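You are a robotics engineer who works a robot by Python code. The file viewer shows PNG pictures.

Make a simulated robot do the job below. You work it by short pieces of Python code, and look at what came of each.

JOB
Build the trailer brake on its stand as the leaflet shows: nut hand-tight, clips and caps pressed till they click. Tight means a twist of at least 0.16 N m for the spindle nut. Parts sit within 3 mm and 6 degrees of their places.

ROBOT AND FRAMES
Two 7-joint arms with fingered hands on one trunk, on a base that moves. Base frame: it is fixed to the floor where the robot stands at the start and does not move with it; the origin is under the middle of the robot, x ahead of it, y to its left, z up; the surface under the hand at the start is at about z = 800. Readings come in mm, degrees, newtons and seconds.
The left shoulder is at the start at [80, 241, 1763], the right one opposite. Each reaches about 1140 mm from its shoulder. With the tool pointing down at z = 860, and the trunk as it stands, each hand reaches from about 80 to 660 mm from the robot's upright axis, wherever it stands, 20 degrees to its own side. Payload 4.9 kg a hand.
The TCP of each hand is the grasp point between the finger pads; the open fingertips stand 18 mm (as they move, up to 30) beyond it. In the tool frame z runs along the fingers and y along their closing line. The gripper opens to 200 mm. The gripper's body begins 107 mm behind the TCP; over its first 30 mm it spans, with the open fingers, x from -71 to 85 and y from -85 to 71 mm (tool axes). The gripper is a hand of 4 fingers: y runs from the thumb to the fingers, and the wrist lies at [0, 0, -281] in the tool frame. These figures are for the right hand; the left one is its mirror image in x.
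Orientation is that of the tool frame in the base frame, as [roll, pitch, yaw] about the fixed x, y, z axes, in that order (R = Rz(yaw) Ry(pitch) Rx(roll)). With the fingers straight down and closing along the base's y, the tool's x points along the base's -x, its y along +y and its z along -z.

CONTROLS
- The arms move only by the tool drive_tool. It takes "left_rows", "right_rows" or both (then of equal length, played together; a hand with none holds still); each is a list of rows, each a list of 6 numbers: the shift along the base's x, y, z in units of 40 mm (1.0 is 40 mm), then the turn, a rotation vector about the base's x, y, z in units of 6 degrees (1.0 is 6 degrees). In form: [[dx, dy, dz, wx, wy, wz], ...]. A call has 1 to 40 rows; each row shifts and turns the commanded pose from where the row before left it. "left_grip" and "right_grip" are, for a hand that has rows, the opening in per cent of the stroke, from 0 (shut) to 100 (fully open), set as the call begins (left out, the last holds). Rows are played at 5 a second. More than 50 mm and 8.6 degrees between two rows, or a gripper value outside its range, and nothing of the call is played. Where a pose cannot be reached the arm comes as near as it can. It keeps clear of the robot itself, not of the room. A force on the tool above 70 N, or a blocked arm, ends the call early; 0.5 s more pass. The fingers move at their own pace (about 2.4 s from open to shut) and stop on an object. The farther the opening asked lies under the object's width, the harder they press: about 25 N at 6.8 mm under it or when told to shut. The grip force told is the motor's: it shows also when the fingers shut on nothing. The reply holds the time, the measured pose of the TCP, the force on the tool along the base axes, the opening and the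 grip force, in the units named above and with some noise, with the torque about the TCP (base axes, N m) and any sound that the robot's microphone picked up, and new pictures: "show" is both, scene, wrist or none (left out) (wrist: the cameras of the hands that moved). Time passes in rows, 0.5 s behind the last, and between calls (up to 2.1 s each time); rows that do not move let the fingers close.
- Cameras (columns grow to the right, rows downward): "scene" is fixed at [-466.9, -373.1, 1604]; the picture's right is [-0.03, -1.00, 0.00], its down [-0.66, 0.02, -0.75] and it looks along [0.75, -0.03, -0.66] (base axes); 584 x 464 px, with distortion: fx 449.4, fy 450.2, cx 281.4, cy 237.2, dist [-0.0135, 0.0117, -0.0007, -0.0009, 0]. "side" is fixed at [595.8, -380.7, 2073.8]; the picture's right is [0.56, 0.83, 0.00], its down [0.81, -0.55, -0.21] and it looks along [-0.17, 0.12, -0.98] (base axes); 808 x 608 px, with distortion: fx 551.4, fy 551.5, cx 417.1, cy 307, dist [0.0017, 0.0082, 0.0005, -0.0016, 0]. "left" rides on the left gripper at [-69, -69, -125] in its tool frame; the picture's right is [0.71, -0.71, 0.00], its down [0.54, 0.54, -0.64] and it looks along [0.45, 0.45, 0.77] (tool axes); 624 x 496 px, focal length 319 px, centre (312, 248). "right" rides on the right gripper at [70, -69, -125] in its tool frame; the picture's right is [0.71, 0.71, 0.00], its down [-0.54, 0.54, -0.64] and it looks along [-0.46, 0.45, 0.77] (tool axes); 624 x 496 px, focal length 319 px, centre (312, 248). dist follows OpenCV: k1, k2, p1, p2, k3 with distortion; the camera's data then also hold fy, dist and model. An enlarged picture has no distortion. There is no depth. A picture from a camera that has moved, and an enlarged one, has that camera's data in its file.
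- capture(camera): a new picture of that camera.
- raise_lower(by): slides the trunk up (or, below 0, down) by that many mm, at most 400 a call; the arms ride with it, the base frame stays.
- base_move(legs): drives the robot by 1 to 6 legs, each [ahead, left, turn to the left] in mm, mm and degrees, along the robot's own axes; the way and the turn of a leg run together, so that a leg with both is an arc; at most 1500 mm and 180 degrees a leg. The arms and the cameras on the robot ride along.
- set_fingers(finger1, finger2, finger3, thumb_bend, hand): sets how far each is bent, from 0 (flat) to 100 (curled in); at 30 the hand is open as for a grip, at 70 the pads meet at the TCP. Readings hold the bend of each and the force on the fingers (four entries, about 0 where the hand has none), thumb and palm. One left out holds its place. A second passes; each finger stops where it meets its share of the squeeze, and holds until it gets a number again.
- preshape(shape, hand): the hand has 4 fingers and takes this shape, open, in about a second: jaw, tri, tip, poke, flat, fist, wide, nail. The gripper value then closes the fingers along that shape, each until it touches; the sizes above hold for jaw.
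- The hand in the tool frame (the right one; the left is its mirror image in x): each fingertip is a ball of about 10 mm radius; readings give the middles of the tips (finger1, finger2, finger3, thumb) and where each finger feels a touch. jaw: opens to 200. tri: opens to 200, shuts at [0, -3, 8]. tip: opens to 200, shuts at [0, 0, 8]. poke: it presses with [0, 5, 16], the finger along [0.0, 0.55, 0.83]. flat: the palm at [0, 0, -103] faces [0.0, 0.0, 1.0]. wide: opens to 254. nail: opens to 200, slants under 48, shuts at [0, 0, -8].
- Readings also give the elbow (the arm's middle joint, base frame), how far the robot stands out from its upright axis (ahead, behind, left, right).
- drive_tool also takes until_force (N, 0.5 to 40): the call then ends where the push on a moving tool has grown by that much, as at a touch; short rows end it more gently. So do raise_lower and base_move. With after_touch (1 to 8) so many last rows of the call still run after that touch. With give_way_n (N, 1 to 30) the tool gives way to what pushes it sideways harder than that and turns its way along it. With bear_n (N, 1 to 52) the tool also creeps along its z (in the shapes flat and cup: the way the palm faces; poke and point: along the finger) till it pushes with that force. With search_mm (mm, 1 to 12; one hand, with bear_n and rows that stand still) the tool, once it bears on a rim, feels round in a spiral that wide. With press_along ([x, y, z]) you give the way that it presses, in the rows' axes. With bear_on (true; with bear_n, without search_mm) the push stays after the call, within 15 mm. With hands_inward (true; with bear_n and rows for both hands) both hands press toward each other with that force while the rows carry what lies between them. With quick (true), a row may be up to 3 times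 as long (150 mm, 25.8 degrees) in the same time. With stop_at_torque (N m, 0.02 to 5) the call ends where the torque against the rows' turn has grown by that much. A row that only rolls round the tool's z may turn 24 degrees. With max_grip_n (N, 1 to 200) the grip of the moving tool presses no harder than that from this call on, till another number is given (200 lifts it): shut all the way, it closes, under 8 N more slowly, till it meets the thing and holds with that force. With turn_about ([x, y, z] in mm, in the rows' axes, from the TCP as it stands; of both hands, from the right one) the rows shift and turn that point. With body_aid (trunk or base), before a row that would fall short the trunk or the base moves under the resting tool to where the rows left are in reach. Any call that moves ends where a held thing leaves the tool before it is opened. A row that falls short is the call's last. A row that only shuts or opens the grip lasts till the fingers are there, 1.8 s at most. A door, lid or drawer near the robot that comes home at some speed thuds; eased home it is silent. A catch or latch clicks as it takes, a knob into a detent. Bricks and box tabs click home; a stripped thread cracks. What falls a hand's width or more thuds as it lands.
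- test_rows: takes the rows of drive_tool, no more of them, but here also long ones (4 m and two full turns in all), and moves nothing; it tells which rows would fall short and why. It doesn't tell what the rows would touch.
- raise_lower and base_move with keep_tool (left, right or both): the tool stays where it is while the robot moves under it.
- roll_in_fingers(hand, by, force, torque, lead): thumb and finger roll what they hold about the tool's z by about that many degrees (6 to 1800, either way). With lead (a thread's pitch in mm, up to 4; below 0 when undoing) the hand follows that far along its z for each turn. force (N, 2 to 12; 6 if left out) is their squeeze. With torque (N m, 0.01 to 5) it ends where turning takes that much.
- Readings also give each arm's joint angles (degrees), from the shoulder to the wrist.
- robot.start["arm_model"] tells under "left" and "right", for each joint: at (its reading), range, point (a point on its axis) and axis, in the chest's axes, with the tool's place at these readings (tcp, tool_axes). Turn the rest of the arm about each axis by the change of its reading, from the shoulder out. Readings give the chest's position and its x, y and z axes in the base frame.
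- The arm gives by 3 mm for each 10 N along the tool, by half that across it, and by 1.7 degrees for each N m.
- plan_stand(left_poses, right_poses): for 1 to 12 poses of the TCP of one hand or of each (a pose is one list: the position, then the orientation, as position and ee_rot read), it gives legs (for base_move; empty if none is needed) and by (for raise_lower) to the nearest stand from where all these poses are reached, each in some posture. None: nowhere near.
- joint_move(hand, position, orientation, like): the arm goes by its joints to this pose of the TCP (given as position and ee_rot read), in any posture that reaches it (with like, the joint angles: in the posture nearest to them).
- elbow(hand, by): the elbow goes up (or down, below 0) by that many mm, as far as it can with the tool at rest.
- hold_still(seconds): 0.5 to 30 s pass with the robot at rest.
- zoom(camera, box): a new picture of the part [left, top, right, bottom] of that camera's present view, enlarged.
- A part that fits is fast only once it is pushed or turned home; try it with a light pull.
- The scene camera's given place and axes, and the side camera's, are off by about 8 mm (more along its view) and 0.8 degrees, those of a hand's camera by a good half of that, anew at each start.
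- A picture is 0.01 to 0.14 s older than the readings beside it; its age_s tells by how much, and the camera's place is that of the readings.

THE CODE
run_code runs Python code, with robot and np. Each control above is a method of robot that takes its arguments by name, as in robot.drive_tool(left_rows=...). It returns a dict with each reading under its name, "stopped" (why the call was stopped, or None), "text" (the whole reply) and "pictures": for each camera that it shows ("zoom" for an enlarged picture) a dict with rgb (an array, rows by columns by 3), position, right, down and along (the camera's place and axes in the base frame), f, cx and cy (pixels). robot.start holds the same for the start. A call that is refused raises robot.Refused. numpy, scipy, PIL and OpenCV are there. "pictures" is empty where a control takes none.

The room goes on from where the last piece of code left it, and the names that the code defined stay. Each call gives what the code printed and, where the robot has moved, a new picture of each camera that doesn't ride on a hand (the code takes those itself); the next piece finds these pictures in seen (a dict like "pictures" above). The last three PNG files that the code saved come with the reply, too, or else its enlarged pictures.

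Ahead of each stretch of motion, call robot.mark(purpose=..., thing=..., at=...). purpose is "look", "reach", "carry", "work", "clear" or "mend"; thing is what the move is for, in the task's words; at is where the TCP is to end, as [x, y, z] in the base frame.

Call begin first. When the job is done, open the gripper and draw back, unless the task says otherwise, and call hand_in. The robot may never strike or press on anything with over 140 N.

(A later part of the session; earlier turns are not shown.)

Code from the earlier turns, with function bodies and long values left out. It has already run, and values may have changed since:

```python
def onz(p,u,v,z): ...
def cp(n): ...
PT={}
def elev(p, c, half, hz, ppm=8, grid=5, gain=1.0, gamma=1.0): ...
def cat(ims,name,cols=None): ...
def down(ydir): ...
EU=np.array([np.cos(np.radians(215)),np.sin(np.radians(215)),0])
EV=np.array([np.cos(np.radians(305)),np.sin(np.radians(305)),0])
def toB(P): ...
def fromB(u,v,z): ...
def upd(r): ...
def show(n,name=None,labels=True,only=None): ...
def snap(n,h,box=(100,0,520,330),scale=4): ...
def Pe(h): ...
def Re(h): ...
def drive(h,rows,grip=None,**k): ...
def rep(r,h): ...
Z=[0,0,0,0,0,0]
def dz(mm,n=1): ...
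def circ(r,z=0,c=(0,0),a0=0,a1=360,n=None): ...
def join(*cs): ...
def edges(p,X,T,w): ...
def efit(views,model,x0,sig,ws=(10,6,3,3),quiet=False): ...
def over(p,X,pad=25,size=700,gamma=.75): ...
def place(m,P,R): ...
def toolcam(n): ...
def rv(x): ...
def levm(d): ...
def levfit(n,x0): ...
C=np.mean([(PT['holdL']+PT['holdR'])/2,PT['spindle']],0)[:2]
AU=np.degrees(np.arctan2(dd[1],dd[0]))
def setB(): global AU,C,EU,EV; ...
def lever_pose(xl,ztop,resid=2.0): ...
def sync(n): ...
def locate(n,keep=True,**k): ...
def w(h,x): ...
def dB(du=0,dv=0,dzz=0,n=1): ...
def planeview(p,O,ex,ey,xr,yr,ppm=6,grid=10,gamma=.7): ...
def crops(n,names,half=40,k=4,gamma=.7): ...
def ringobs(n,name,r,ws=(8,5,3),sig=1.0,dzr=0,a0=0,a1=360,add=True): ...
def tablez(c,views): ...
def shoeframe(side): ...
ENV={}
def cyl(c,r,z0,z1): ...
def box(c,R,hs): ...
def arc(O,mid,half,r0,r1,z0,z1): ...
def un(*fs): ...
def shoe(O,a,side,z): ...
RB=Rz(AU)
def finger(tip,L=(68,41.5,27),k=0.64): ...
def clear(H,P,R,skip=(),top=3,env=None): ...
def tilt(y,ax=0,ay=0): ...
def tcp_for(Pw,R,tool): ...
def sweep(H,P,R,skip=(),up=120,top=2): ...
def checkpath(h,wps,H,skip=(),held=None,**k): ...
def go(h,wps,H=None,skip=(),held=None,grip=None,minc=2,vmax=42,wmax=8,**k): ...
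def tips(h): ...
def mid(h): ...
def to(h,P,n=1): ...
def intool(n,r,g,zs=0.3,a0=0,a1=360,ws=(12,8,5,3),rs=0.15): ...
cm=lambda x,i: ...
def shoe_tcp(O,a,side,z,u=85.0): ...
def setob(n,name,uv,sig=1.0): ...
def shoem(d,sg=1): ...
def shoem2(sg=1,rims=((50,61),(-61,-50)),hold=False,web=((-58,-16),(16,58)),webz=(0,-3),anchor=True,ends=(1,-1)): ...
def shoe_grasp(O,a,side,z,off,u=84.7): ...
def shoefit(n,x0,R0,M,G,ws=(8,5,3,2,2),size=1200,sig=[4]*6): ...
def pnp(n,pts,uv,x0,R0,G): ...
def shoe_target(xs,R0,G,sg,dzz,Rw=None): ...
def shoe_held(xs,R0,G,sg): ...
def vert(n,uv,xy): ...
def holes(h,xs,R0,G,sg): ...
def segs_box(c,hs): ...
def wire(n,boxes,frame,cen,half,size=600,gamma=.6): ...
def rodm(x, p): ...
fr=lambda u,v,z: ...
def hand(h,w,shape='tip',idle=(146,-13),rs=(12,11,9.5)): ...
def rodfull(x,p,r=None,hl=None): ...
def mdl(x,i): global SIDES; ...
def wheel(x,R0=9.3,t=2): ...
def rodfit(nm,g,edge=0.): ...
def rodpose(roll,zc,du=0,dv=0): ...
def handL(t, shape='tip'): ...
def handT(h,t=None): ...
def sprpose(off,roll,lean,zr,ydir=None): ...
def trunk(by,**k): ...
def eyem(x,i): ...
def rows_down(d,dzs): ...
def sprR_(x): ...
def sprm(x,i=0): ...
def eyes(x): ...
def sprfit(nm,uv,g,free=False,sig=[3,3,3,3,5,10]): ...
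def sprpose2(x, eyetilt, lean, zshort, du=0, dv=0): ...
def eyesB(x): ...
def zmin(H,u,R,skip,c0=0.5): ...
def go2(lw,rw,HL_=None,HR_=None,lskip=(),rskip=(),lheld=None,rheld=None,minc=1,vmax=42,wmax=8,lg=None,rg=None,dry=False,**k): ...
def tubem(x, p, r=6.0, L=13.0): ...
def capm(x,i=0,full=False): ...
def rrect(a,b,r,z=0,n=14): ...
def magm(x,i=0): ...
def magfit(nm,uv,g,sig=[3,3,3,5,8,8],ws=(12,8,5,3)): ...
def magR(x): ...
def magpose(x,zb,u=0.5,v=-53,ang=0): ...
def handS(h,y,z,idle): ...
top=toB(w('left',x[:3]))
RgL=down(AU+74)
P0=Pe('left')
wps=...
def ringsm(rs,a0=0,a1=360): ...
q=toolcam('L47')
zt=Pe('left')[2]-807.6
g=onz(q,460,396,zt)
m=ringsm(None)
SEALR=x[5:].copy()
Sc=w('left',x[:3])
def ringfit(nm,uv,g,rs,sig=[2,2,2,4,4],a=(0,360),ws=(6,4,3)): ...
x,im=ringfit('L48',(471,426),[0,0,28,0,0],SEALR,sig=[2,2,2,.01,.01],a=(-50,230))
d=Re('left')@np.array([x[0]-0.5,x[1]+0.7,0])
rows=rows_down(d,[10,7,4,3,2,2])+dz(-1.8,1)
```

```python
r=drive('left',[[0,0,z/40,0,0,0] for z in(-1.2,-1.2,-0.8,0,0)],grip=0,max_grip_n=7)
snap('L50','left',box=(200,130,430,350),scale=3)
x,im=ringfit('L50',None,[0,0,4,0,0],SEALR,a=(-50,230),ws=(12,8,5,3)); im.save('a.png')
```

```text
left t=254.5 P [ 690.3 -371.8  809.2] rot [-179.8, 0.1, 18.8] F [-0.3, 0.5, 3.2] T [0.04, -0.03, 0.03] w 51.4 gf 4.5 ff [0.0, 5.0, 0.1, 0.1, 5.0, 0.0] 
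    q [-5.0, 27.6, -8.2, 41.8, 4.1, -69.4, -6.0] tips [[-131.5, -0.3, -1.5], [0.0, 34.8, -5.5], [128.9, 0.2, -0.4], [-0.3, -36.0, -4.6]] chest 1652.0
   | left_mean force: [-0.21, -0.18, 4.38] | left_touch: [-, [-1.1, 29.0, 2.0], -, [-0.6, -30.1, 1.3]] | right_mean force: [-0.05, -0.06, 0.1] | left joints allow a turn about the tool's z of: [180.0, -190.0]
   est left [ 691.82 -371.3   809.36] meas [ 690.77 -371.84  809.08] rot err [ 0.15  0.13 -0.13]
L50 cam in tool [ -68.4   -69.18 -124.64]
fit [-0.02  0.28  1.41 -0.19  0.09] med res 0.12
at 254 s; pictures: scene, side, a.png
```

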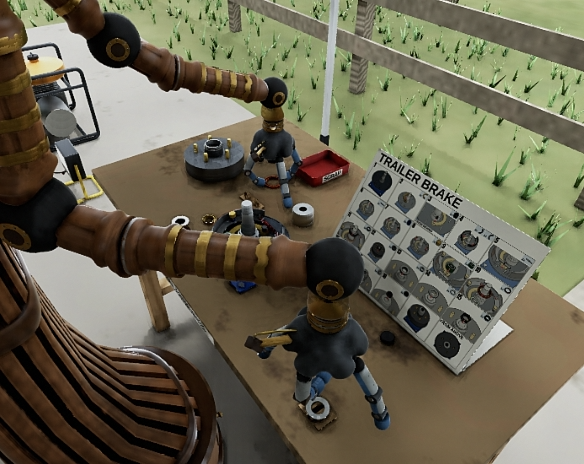

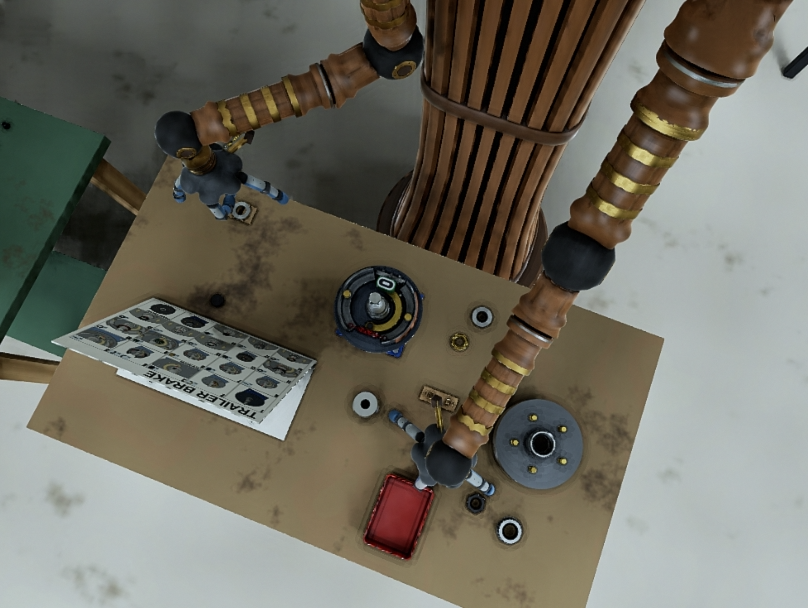

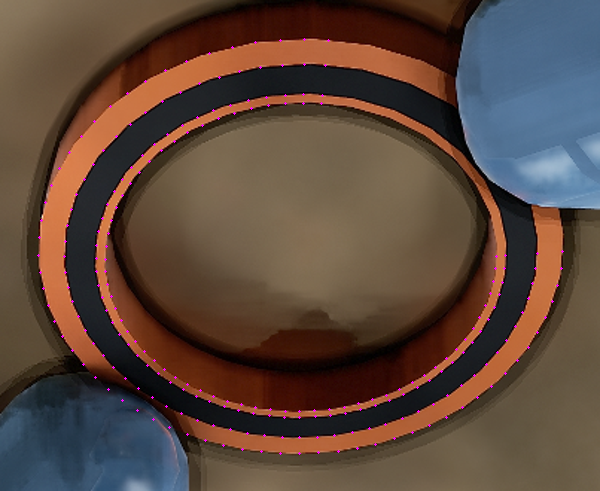

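```python
robot.mark(purpose='carry',thing='seal',at=fromB(0,0,900).round().tolist())
r=drive('left',[[0,0,z/40,0,0,0] for z in(2,3,4,4)])
snap('L51','left',box=(200,130,430,350),scale=3)
x,im=ringfit('L51',None,[0,0,3,0,0],SEALR,a=(-50,230),ws=(12,8,5,3)); show('L51','a.png',only=['x'])
```

```text
left t=255.8 P [ 691.6 -370.9  821.8] rot [-179.8, 0.1, 18.7] F [-0.1, -0.1, -0.4] T [-0.01, 0.0, 0.0] w 50.3 gf 7.0 ff [0.0, 5.2, 0.0, 0.0, 5.5, 0.0] 
    q [-4.7, 26.3, -8.2, 45.9, 3.9, -72.1, -6.0] tips [[-127.5, 0.6, 0.4], [0.2, 33.8, -7.2], [117.0, 0.4, 4.6], [0.7, -34.9, -4.3]] chest 1652.0
   | left_touch: [-, [-2.1, 28.8, 2.2], -, [-1.2, -29.9, 3.1]] | left joints allow a turn about the tool's z of: [180.0, -190.0]
   est left [ 691.65 -371.26  822.  ] meas [ 691.27 -371.18  821.23] rot err [ 0.17  0.12 -0.15]
L51 cam in tool [ -70.36  -68.94 -123.74]
fit [ 0.    0.19  2.22 -2.   -0.11] med res 0.10
at 256 s; pictures: scene, side, a.png
```

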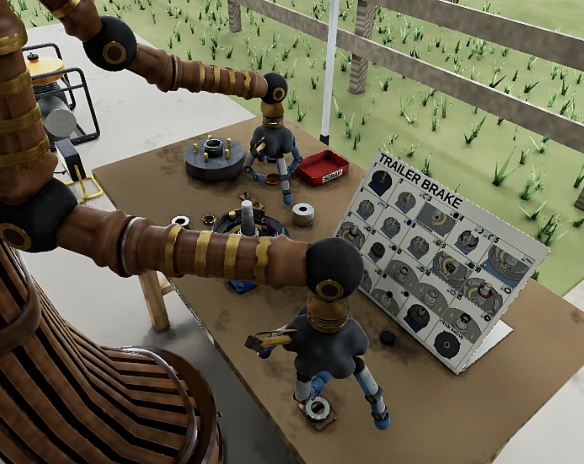

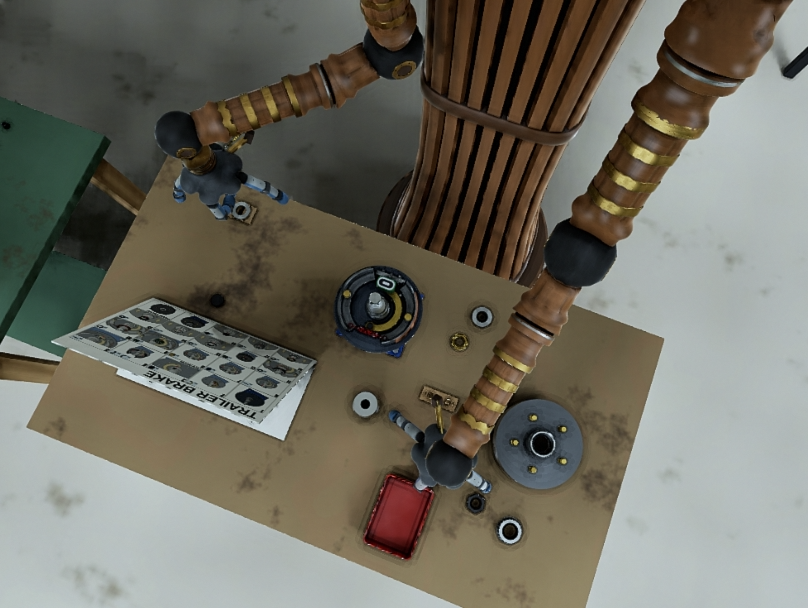

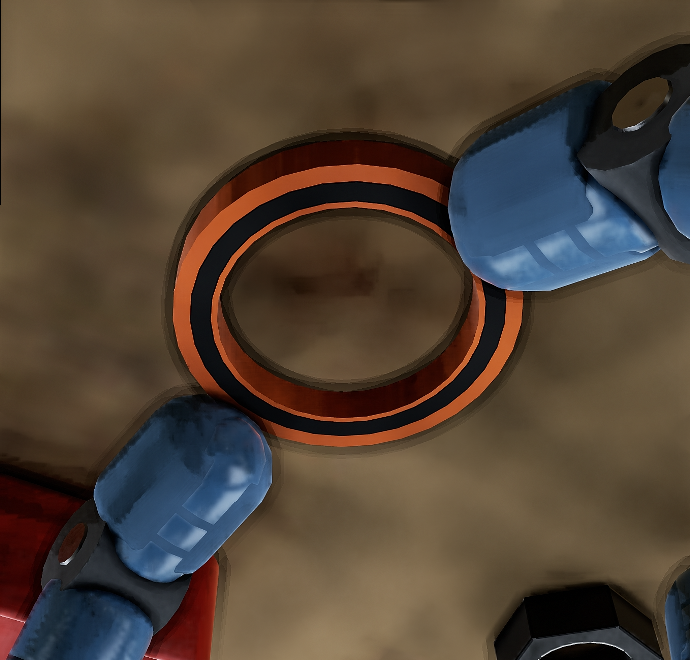

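```python
r=upd(robot.hold_still(seconds=1.5)); rep(r,'left')
snap('L52','left',box=(200,130,430,350),scale=3)
x2,im=ringfit('L52',None,x,SEALR,a=(-50,230),ws=(12,8,5,3)); show('L52','a.png',only=['x']); print(x2-x)
```

```text
left t=257.3 P [ 691.7 -371.2  821.9] rot [-179.8, 0.1, 18.7] F [0.7, 0.3, -0.8] T [-0.06, 0.01, -0.01] w 50.5 gf 6.7 ff [0.1, 5.8, 0.1, 0.0, 6.3, 0.0] 
    q [-4.7, 26.3, -8.2, 45.8, 3.9, -72.0, -6.0] tips [[-118.1, 0.0, 6.0], [-0.3, 34.3, -5.6], [116.1, 0.4, 6.0], [-0.8, -33.7, -4.8]] chest 1652.0
   | left_mean force: [-0.11, -0.07, -0.43] | left_touch: [-, [-2.3, 28.2, 3.0], -, [-0.5, -28.6, 4.0]] | right_mean force: [-0.06, -0.05, -0.2]
L52 cam in tool [ -70.36  -68.94 -123.64]
fit [-0.03  0.62  2.31 -1.69 -0.15] med res 0.15
[-0.04  0.43  0.09  0.31 -0.05]
at 257 s; pictures: scene, side, a.png
```

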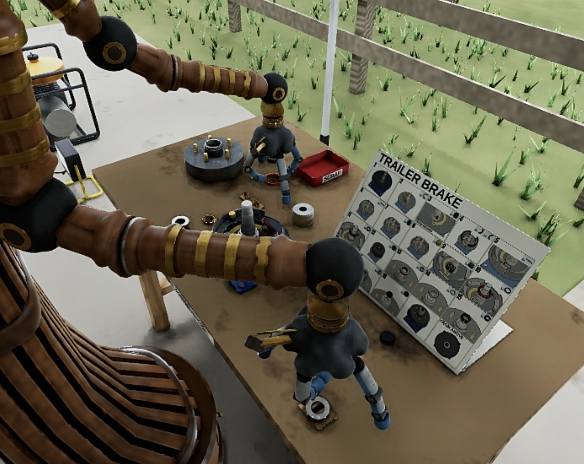

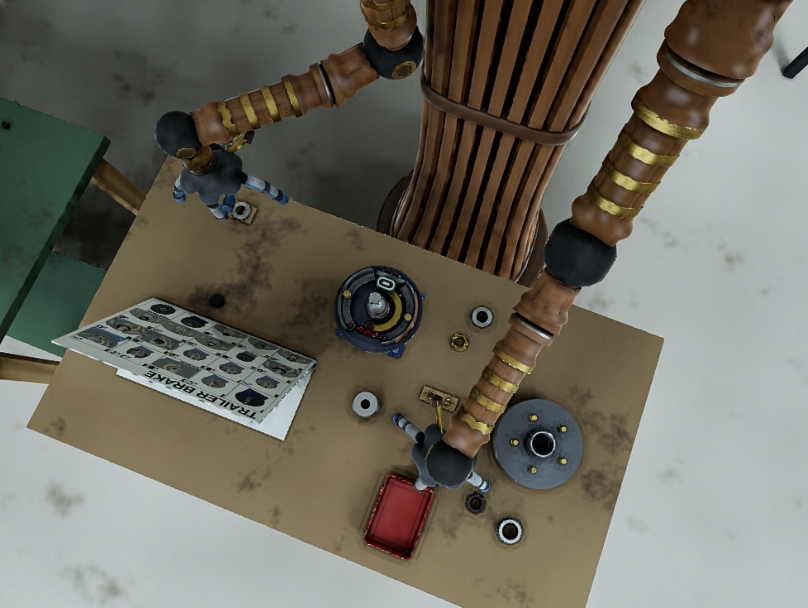

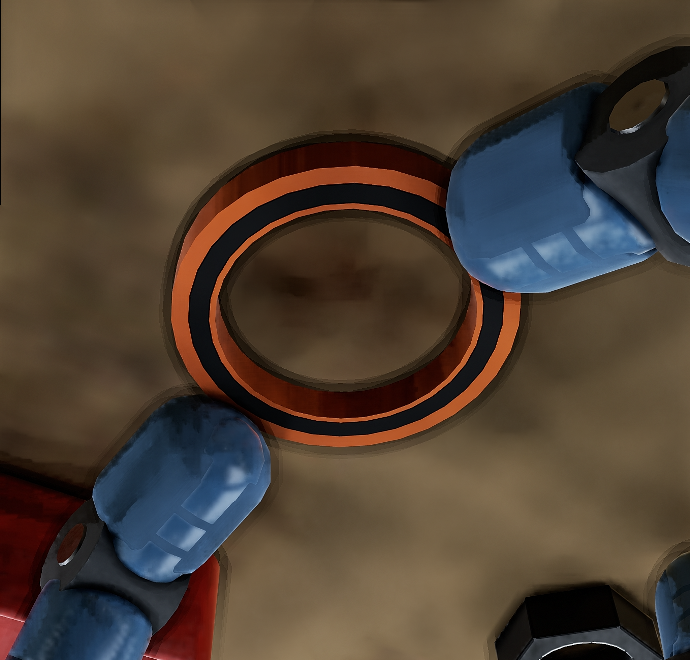

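```python
def ringR(x): return rv([x[3],x[4],0])
def ringpose(x,b,ztop,du=0,dv=0):
    R=down(AU+b)@ringR(x).T; return tcp_for(fromB(du,dv,ztop),R,x[:3]),R
def ringheld(x,r,rad,zs): 
    a=np.radians(np.arange(0,360,20)); return np.array([[*(x[:3]+ringR(x)@[r*np.cos(t),r*np.sin(t),z]),rad] for t in a for z in zs])
SXs=x2; P,R=ringpose(SXs,35,916); ENV.pop('seal',None)
held=ringheld(SXs,25.6,3.7,[4])
P0=Pe('left')
wps=[(P0+[0,0,60],None),(fromB(-150,150,1005),down(AU+55)),(P+[0,0,108],R),(P+[0,0,92],None),(P,None)]
r=go('left',wps,handT('left'),held=held,vmax=27,minc=2)
snap('L53','left',box=(130,40,500,380),scale=3); show('L53','a.png',only=['cliptop','stub1','stub2','capRt','capLt','ancL','ancR'])
```

```text
path 23 rows [(4.7, 'spindle', 'held', 21), (9.0, 'table', 'b', 0), (12.2, 'magnet', 'held', 22), (13.4, 'nut', 'b', 0)]
left t=262.3 P [ 351.1 -312.3  917.8] rot [-178.0, -0.1, -20.4] F [-0.1, -0.5, 0.4] T [-0.01, 0.0, -0.01] w 50.5 gf 6.8 ff [0.0, 5.7, 0.0, 0.0, 5.8, 0.1] 
    q [-21.3, 6.4, -24.6, 88.0, 2.2, -95.7, -9.9] tips [[-118.1, 0.0, 6.0], [-0.3, 34.3, -5.6], [116.1, 0.4, 6.0], [-0.8, -33.7, -4.8]] chest 1653.3
   | left_touch: [-, [-1.6, 29.2, 2.8], -, [0.1, -29.0, 5.1]] | left joints allow a turn about the tool's z of: [160.0, -180.0]
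   est left [ 350.92 -311.73  917.38] meas [ 350.75 -311.8   917.18] rot err [ 0.26 -0.02 -0.28]
L53 cam in tool [ -70.17  -70.26 -123.65]
at 262 s; pictures: scene, side, a.png
```

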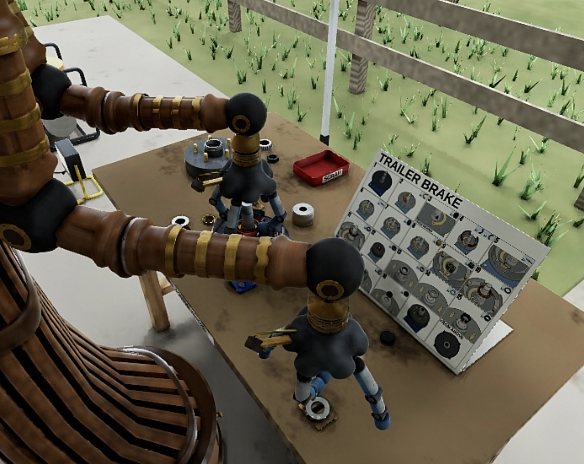

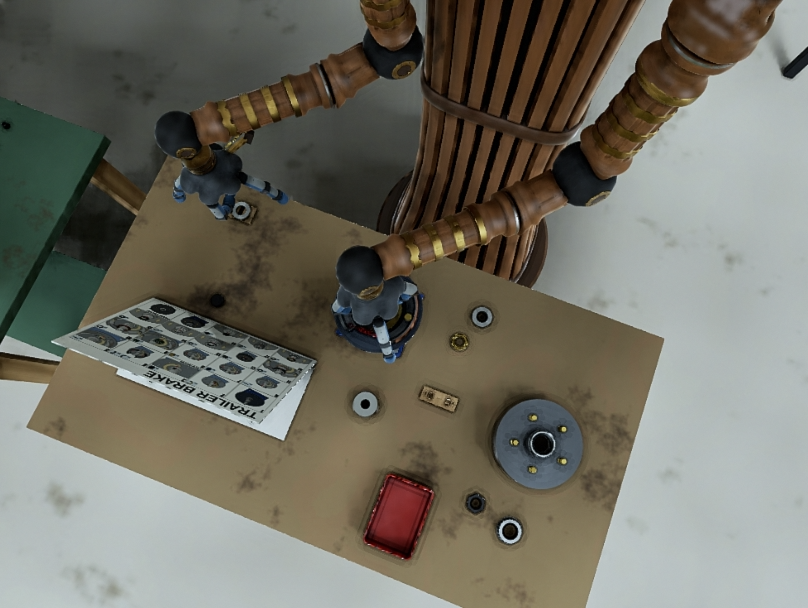

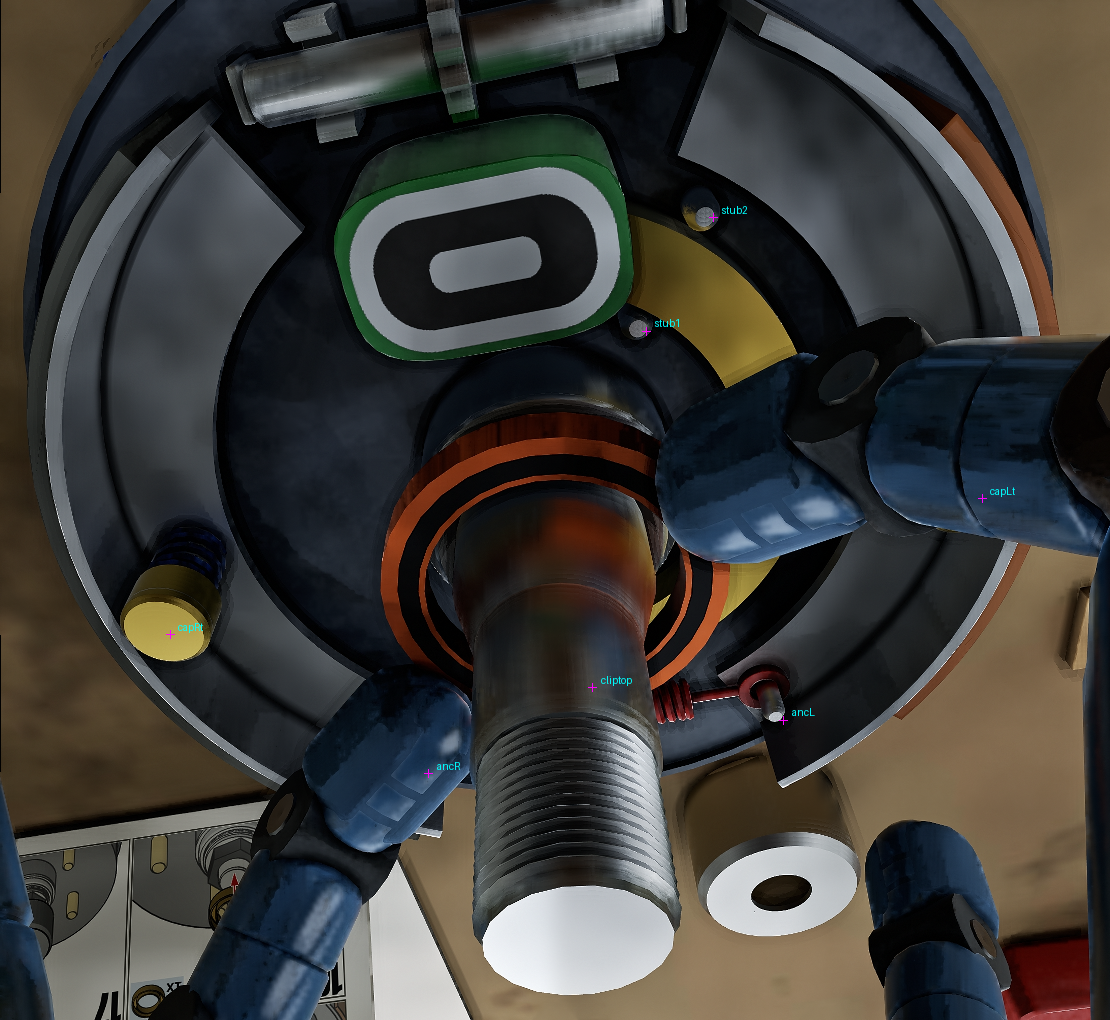

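```python
locate('L53',keep=False,stub1=(638,329,.6),stub2=(705,216,.6),ancL=(775.5,717,.6),capRt=(164.5,631.5,1.2),dust=(781,893,1.5))
p=cp('L53')
xs=efit([p],lambda x,i:circ(x[3],x[2],x[:2],n=60),[*PT['spindle'],10.7],[2,2,2,1],ws=(8,5,3)); print('spindle top',toB(xs[:3]),xs[3])
def ringsm(rs,a0=0,a1=360,extra=None):
    def m(x,i=0):
        rr=x[5:] if len(x)>5 else rs
        L=[circ(r,0,a0=a0,a1=a1,n=60) for r in rr]
        if extra: L+=[circ(r,0,a0=extra[0],a1=extra[1],n=20) for r in rr]
        return place(join(*L),np.array(x[:3]),rv([x[3],x[4],0]))
    return m
q=toolcam('L53'); m=ringsm(SEALR,105,250,(-45,-10)); x=efit([q],m,SXs,[2,2,1,3,3],ws=(6,4,3))
c=w('left',x[:3]); n=Re('left')@ringR(x)[:,2]; print('seal top',toB(c),'bottom',toB(c+8*n),n.round(3))
cat([over(q,m(x)[0],pad=25,size=600),over(p,circ(xs[3],xs[2],xs[:2],n=60)[0],pad=25,size=400)],'a.png')
```

```text
locate L53 [ 1.14  0.49 -0.85 -0.05  0.09 -0.01] res [ 0.2  0.1 -0.4  0.1  1.   0.1 -0.6 -0.4  0.   0.3]
sync left by [0.72 1.03 0.27] [ 0.2  -0.06 -0.23]
fit [ 351.48 -311.89  981.42   11.02] med res 0.20
spindle top [ -0.01  -0.03 981.42] 11.022065232229904
fit [-0.03  0.77  2.4  -1.58 -0.69] med res 0.17
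seal top [ -0.24  -0.54 915.22] bottom [ -0.23  -0.63 907.22] [-0.01  0.01 -1.  ]
at 262 s; pictures: a.png
```

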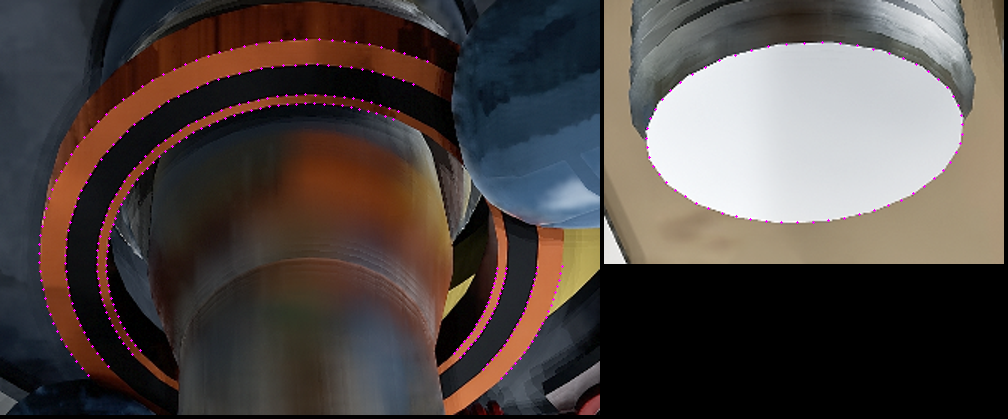

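```python
z0=Pe('left')[2]
r=drive('left',dB(0.23,0.6,-4,1)+dz(-16.5,7),until_force=3)
print(Pe('left')[2]-z0)
snap('L54','left',box=(130,40,500,380),scale=3); show('L54','a.png',only=['cliptop','stub1','stub2','capRt','capLt','ancL','ancR'])
```

```text
left t=264.4 P [ 351.6 -312.9  901.1] rot [-178.1, -0.1, -20.4] F [-0.1, -0.4, 0.5] T [-0.02, 0.0, 0.0] w 50.4 gf 7.1 ff [0.0, 5.6, 0.1, 0.0, 5.8, 0.0] 
    q [-21.4, 6.6, -24.7, 85.6, 2.3, -93.4, -9.9] tips [[-118.1, 0.0, 6.0], [-0.3, 34.3, -5.6], [116.1, 0.4, 6.0], [-0.8, -33.7, -4.8]] chest 1653.2
STOPPED stopped in row 8 (left hand): the force on the tool changed by as much as was asked; the commanded pose now lies on the row's line, as far along as the tool got
   | left_touch: [-, [-1.7, 30.1, 3.0], -, [-0.3, -29.2, 4.2]] | left joints allow a turn about the tool's z of: [160.0, -180.0] | stopped in row 8 (left hand): the force on the tool changed by as much as was asked; the commanded pose now lies on the row's line, as far along as the tool got
   est left [ 351.74 -311.85  901.  ] meas [ 351.74 -311.85  901.  ] rot err [ 0.02  0.03 -0.06]
-16.64806828882979
L54 cam in tool [ -69.7   -71.42 -124.72]
at 264 s; pictures: scene, side, a.png
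```

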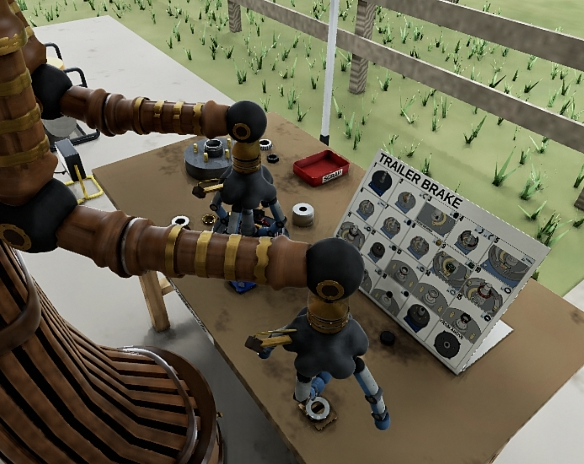

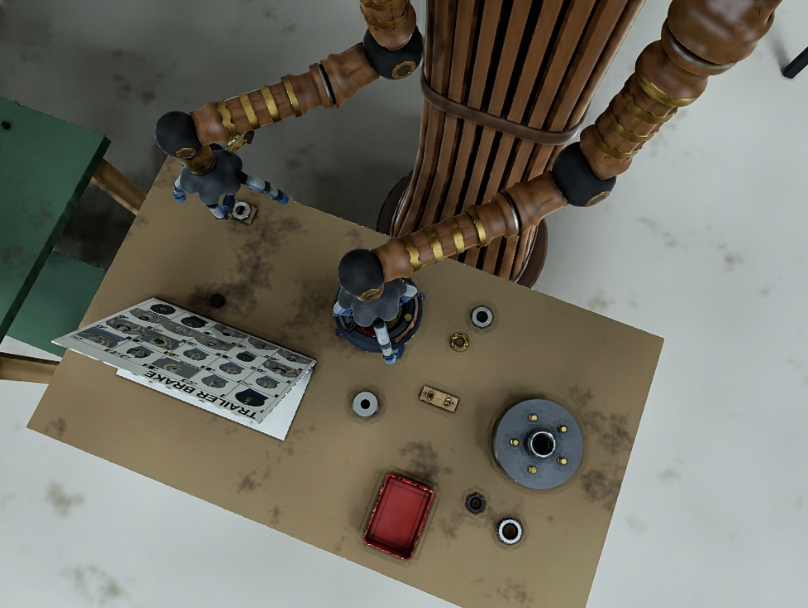

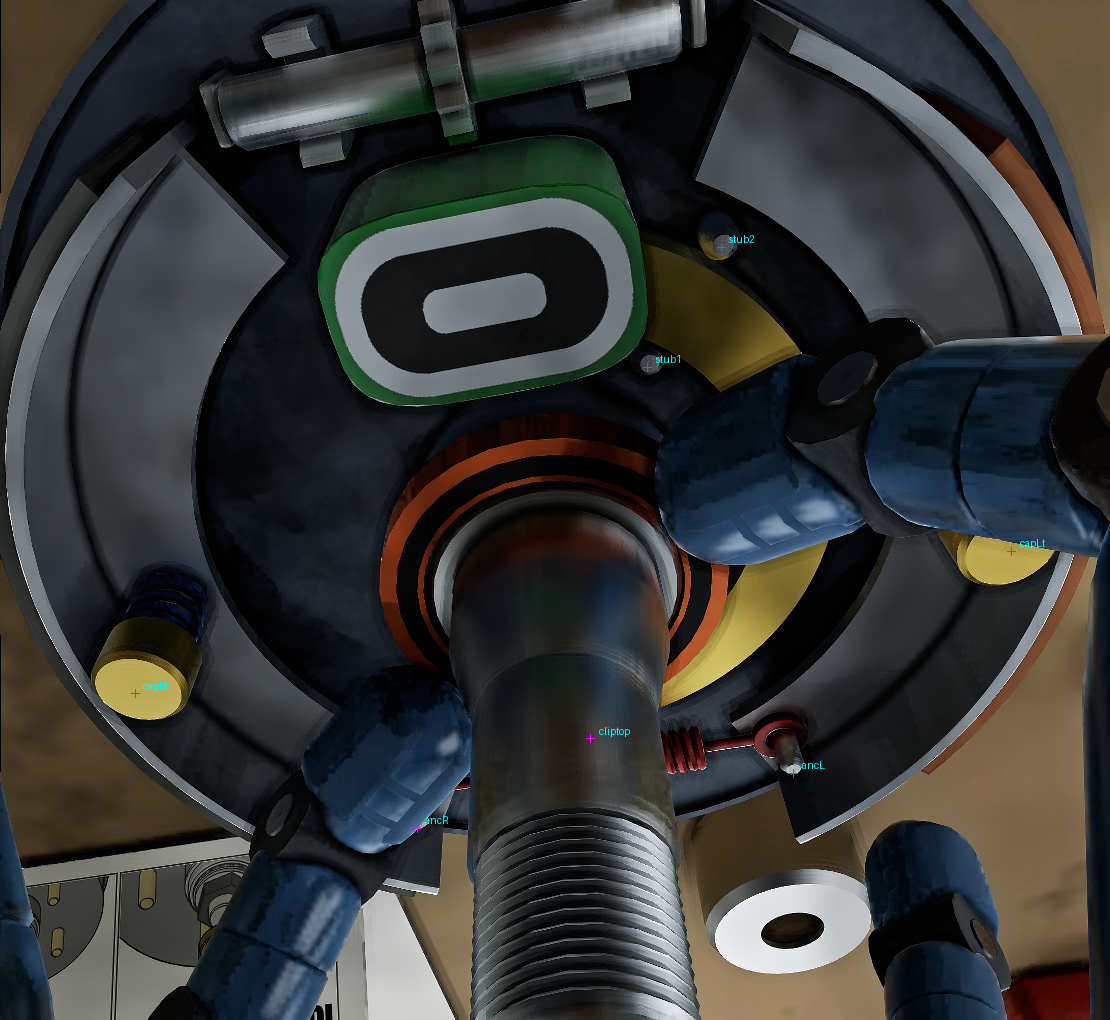

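```python
robot.mark(purpose='clear',thing='seal',at=fromB(0,0,1010).round().tolist())
r=drive('left',[Z,[0,0,6/40,0,0,0],[0,0,8/40,0,0,0]],grip=34,max_grip_n=200)
snap('L55','left',box=(130,40,500,380),scale=3); show('L55','a.png',only=['cliptop','stub1','stub2','capRt','capLt','ancL','ancR'])
```

```text
left t=266.4 P [ 351.8 -312.1  915. ] rot [-178.2, -0.1, -20.4] F [-0.7, -0.1, -0.3] T [0.01, 0.0, -0.01] w 68.3 gf 0.1 ff [0.0, 0.1, 0.0, 0.0, 0.0, 0.0] 
    q [-21.3, 6.4, -24.6, 87.8, 2.2, -95.3, -10.0] tips [[-146.3, 0.6, -13.2], [0.4, 43.9, 5.7], [146.3, -0.3, -12.9], [-0.3, -44.5, 6.0]] chest 1653.3
   | left joints allow a turn about the tool's z of: [160.0, -180.0]
   est left [ 351.81 -311.87  915.22] meas [ 351.89 -311.9   915.51] rot err [-0.08  0.07  0.04]
L55 cam in tool [ -69.42  -69.63 -126.  ]
at 266 s; pictures: scene, side, a.png
```

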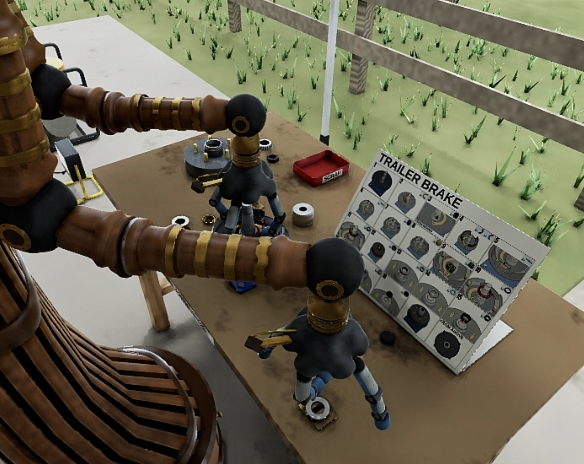

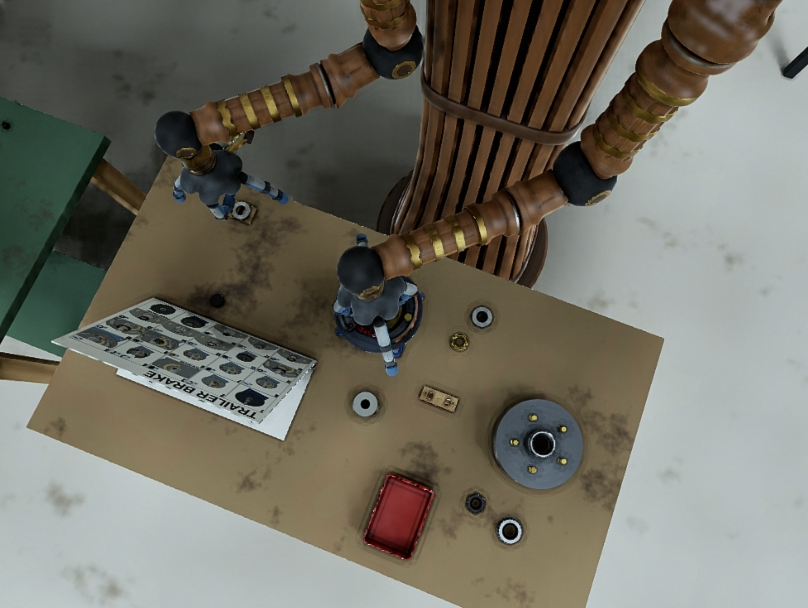

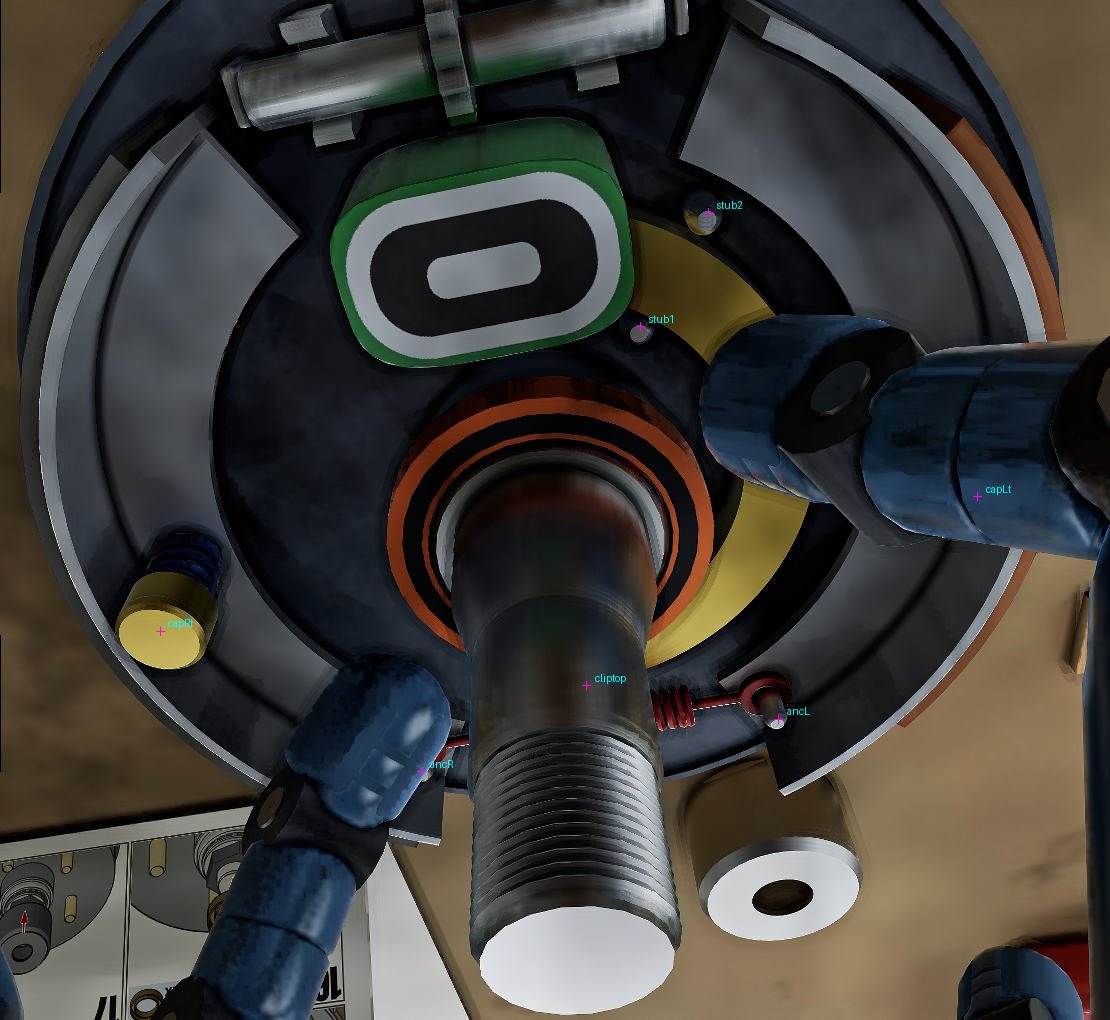

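```python
locate('L55',keep=False,stub1=(640,334,.6),stub2=(707,220.5,.6),ancL=(777,724.5,.6),capRt=(159.5,639,1.2),dust=(782,898,1.5))
q=toolcam('L55'); m=ringsm(SEALR,105,330); x=efit([q],m,[0,0.7,17.5,-1.7,0],[2,2,2,3,3],ws=(10,6,4,3))
c=w('left',x[:3]); n=Re('left')@ringR(x)[:,2]; print('seal top',toB(c),n.round(3))
ENV['seal']=cyl(C,29.3,890,toB(c)[2])
robot.mark(purpose='reach',thing='inner bearing',at=[*np.round(PT['ibear'][:2]).tolist(),820])
P0=Pe('left'); RgL=down(AU+45)
wps=[(P0+[0,0,70]-EU*8,None),(fromB(-60,25,1008),None),(fromB(-330,255,985),RgL),(np.array([*PT['ibear'][:2],950.]),None)]
r=go('left',wps,handT('left'),vmax=45,minc=4)
print(clear(hand('left',200,'jaw'),Pe('left'),Re('left')))
r=upd(robot.preshape(shape='jaw',hand='left')); rep(r,'left')
snap('L56','left',box=(130,20,500,300),scale=3); show('L56','a.png',only=['ibear','nut','hub'])
```

```text
locate L55 [ 0.14 -1.14 -0.24  0.02  0.02  0.02] res [-0.9  0.1  0.3 -0.1  0.7  0.   0.2 -0.9 -0.5  0.6]
sync left by [-0.08  1.25  0.25] [-0.06  0.06  0.11]
fit [-0.12  1.61 16.01 -1.73 -0.21] med res 0.15
seal top [  0.02  -0.37 899.42] [-0.  0. -1.]
path 17 rows [(8.0, 'seal', 'f2', 0), (11.9, 'spindle', 'f2', 2), (13.9, 'magnet', 'th', 0), (21.5, 'shoeR', 'f2', 0)]
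left t=270.1 P [ 913.3 -342.4  949.2] rot [-179.9, 0.2, -10.5] F [1.4, -0.2, 0.4] T [0.01, 0.01, -0.04] w 68.3 gf 0.0 ff [0.0, 0.1, 0.0, 0.0, 0.0, 0.0] 
    q [10.2, 39.6, -4.8, 41.9, 3.3, -81.5, -52.9] tips [[-146.3, 0.6, -13.2], [0.4, 43.9, 5.7], [146.3, -0.3, -12.9], [-0.3, -44.5, 6.0]] chest 1652.4
   | left joints allow a turn about the tool's z of: [130.0, -240.0]
   est left [ 913.69 -342.3   949.52] meas [ 913.87 -342.4   949.42] rot err [ 0.11  0.17 -0.38]
[(89.1, 'drum', '-xn'), (122.4, 'nut', '-x'), (132.6, 'table', 'f2')]
left t=271.0 P [ 913.7 -342.3  949.1] rot [180.0, 0.0, -10.4] F [0.0, 0.9, 0.4] T [0.03, -0.02, 0.0] w 192.5 gf 0.2 ff [0.0, 0.0, 0.0, 0.2, 0.0, 0.0] 
    q [10.2, 39.4, -4.9, 42.2, 3.2, -81.4, -52.8] tips [[-109.9, -0.7, 7.7], [0.0, 108.6, 8.7], [111.0, 0.2, 8.1], [0.1, -109.3, 9.3]] chest 1652.4
L56 cam in tool [ -68.04  -70.48 -125.1 ]
at 271 s; pictures: scene, side, a.png
```

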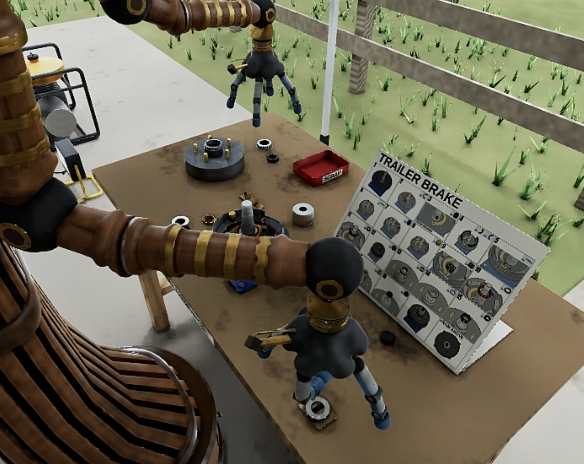

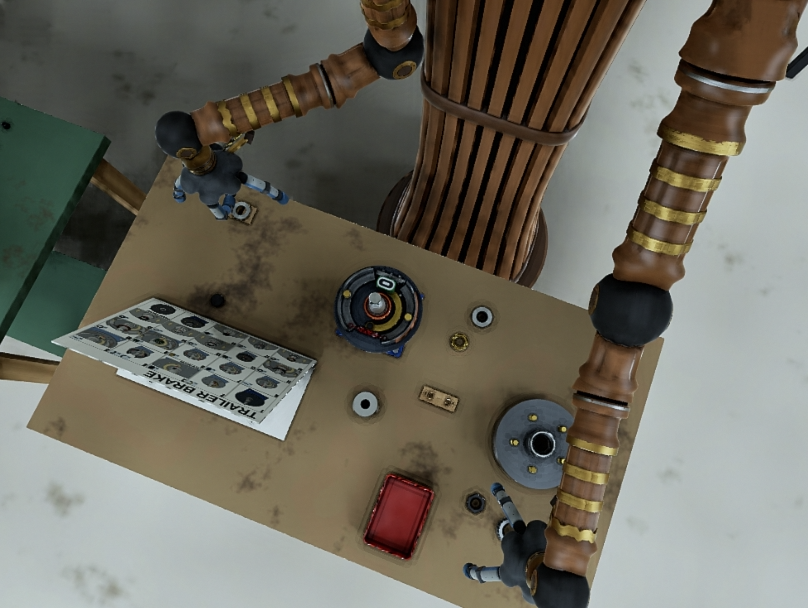

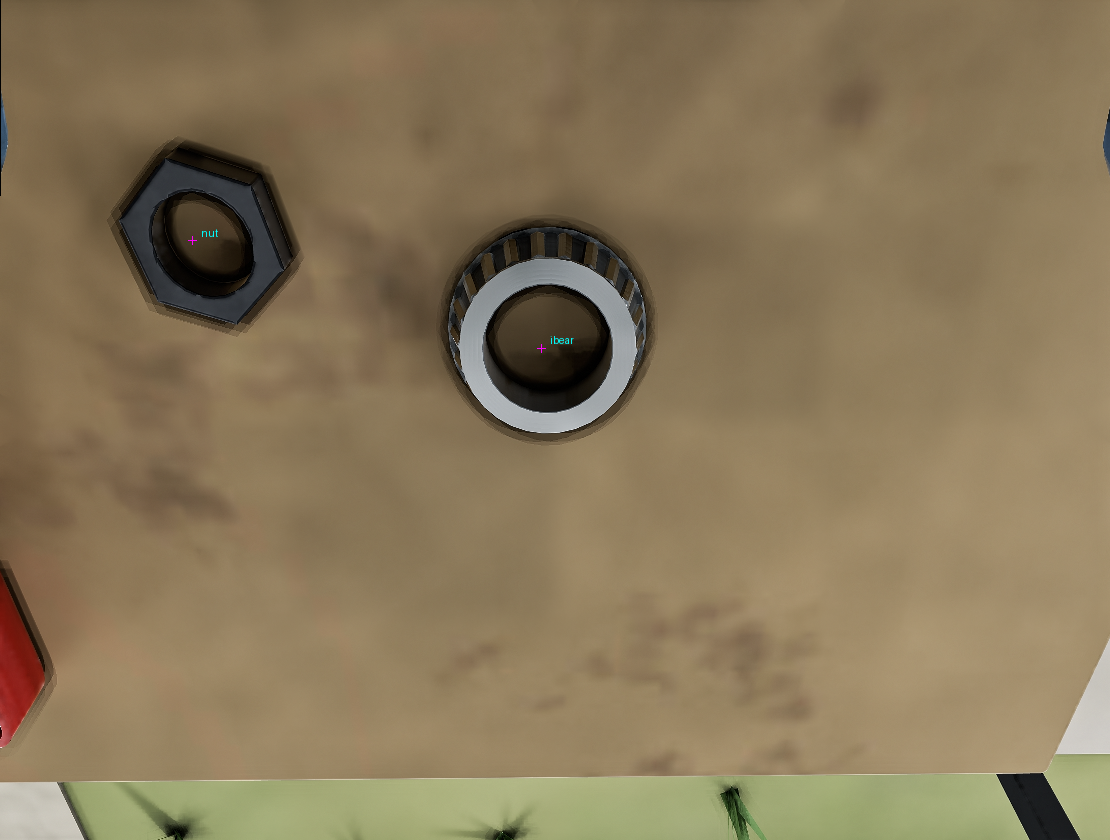

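```python
o=[]
for n,(a0,a1) in(('L46',(-230,-50)),('R52',(-130,20)),('L44',(-230,-50))):
    p=cp(n)
    I=elev(p,fromB(0,0,905),34,30,ppm=8,gamma=.55); o.append(I)
cat(o,'a.png')
p=cp('L46'); o=[]
for n in('L46','R52'):
    p=cp(n); d=p['position']-fromB(0,0,0); az=np.degrees(np.arctan2(d[1],d[0]))
    X=np.vstack([circ(r,z,C[:2],az-100,az+100,n=30)[0] for r,z in((25,891),(21,891),(21,899),(17,899))])
    o.append(over(p,X,pad=40,size=700,gamma=.55))
cat(o,'b.png')
```

```text
at 271 s; pictures: a.png, b.png
```

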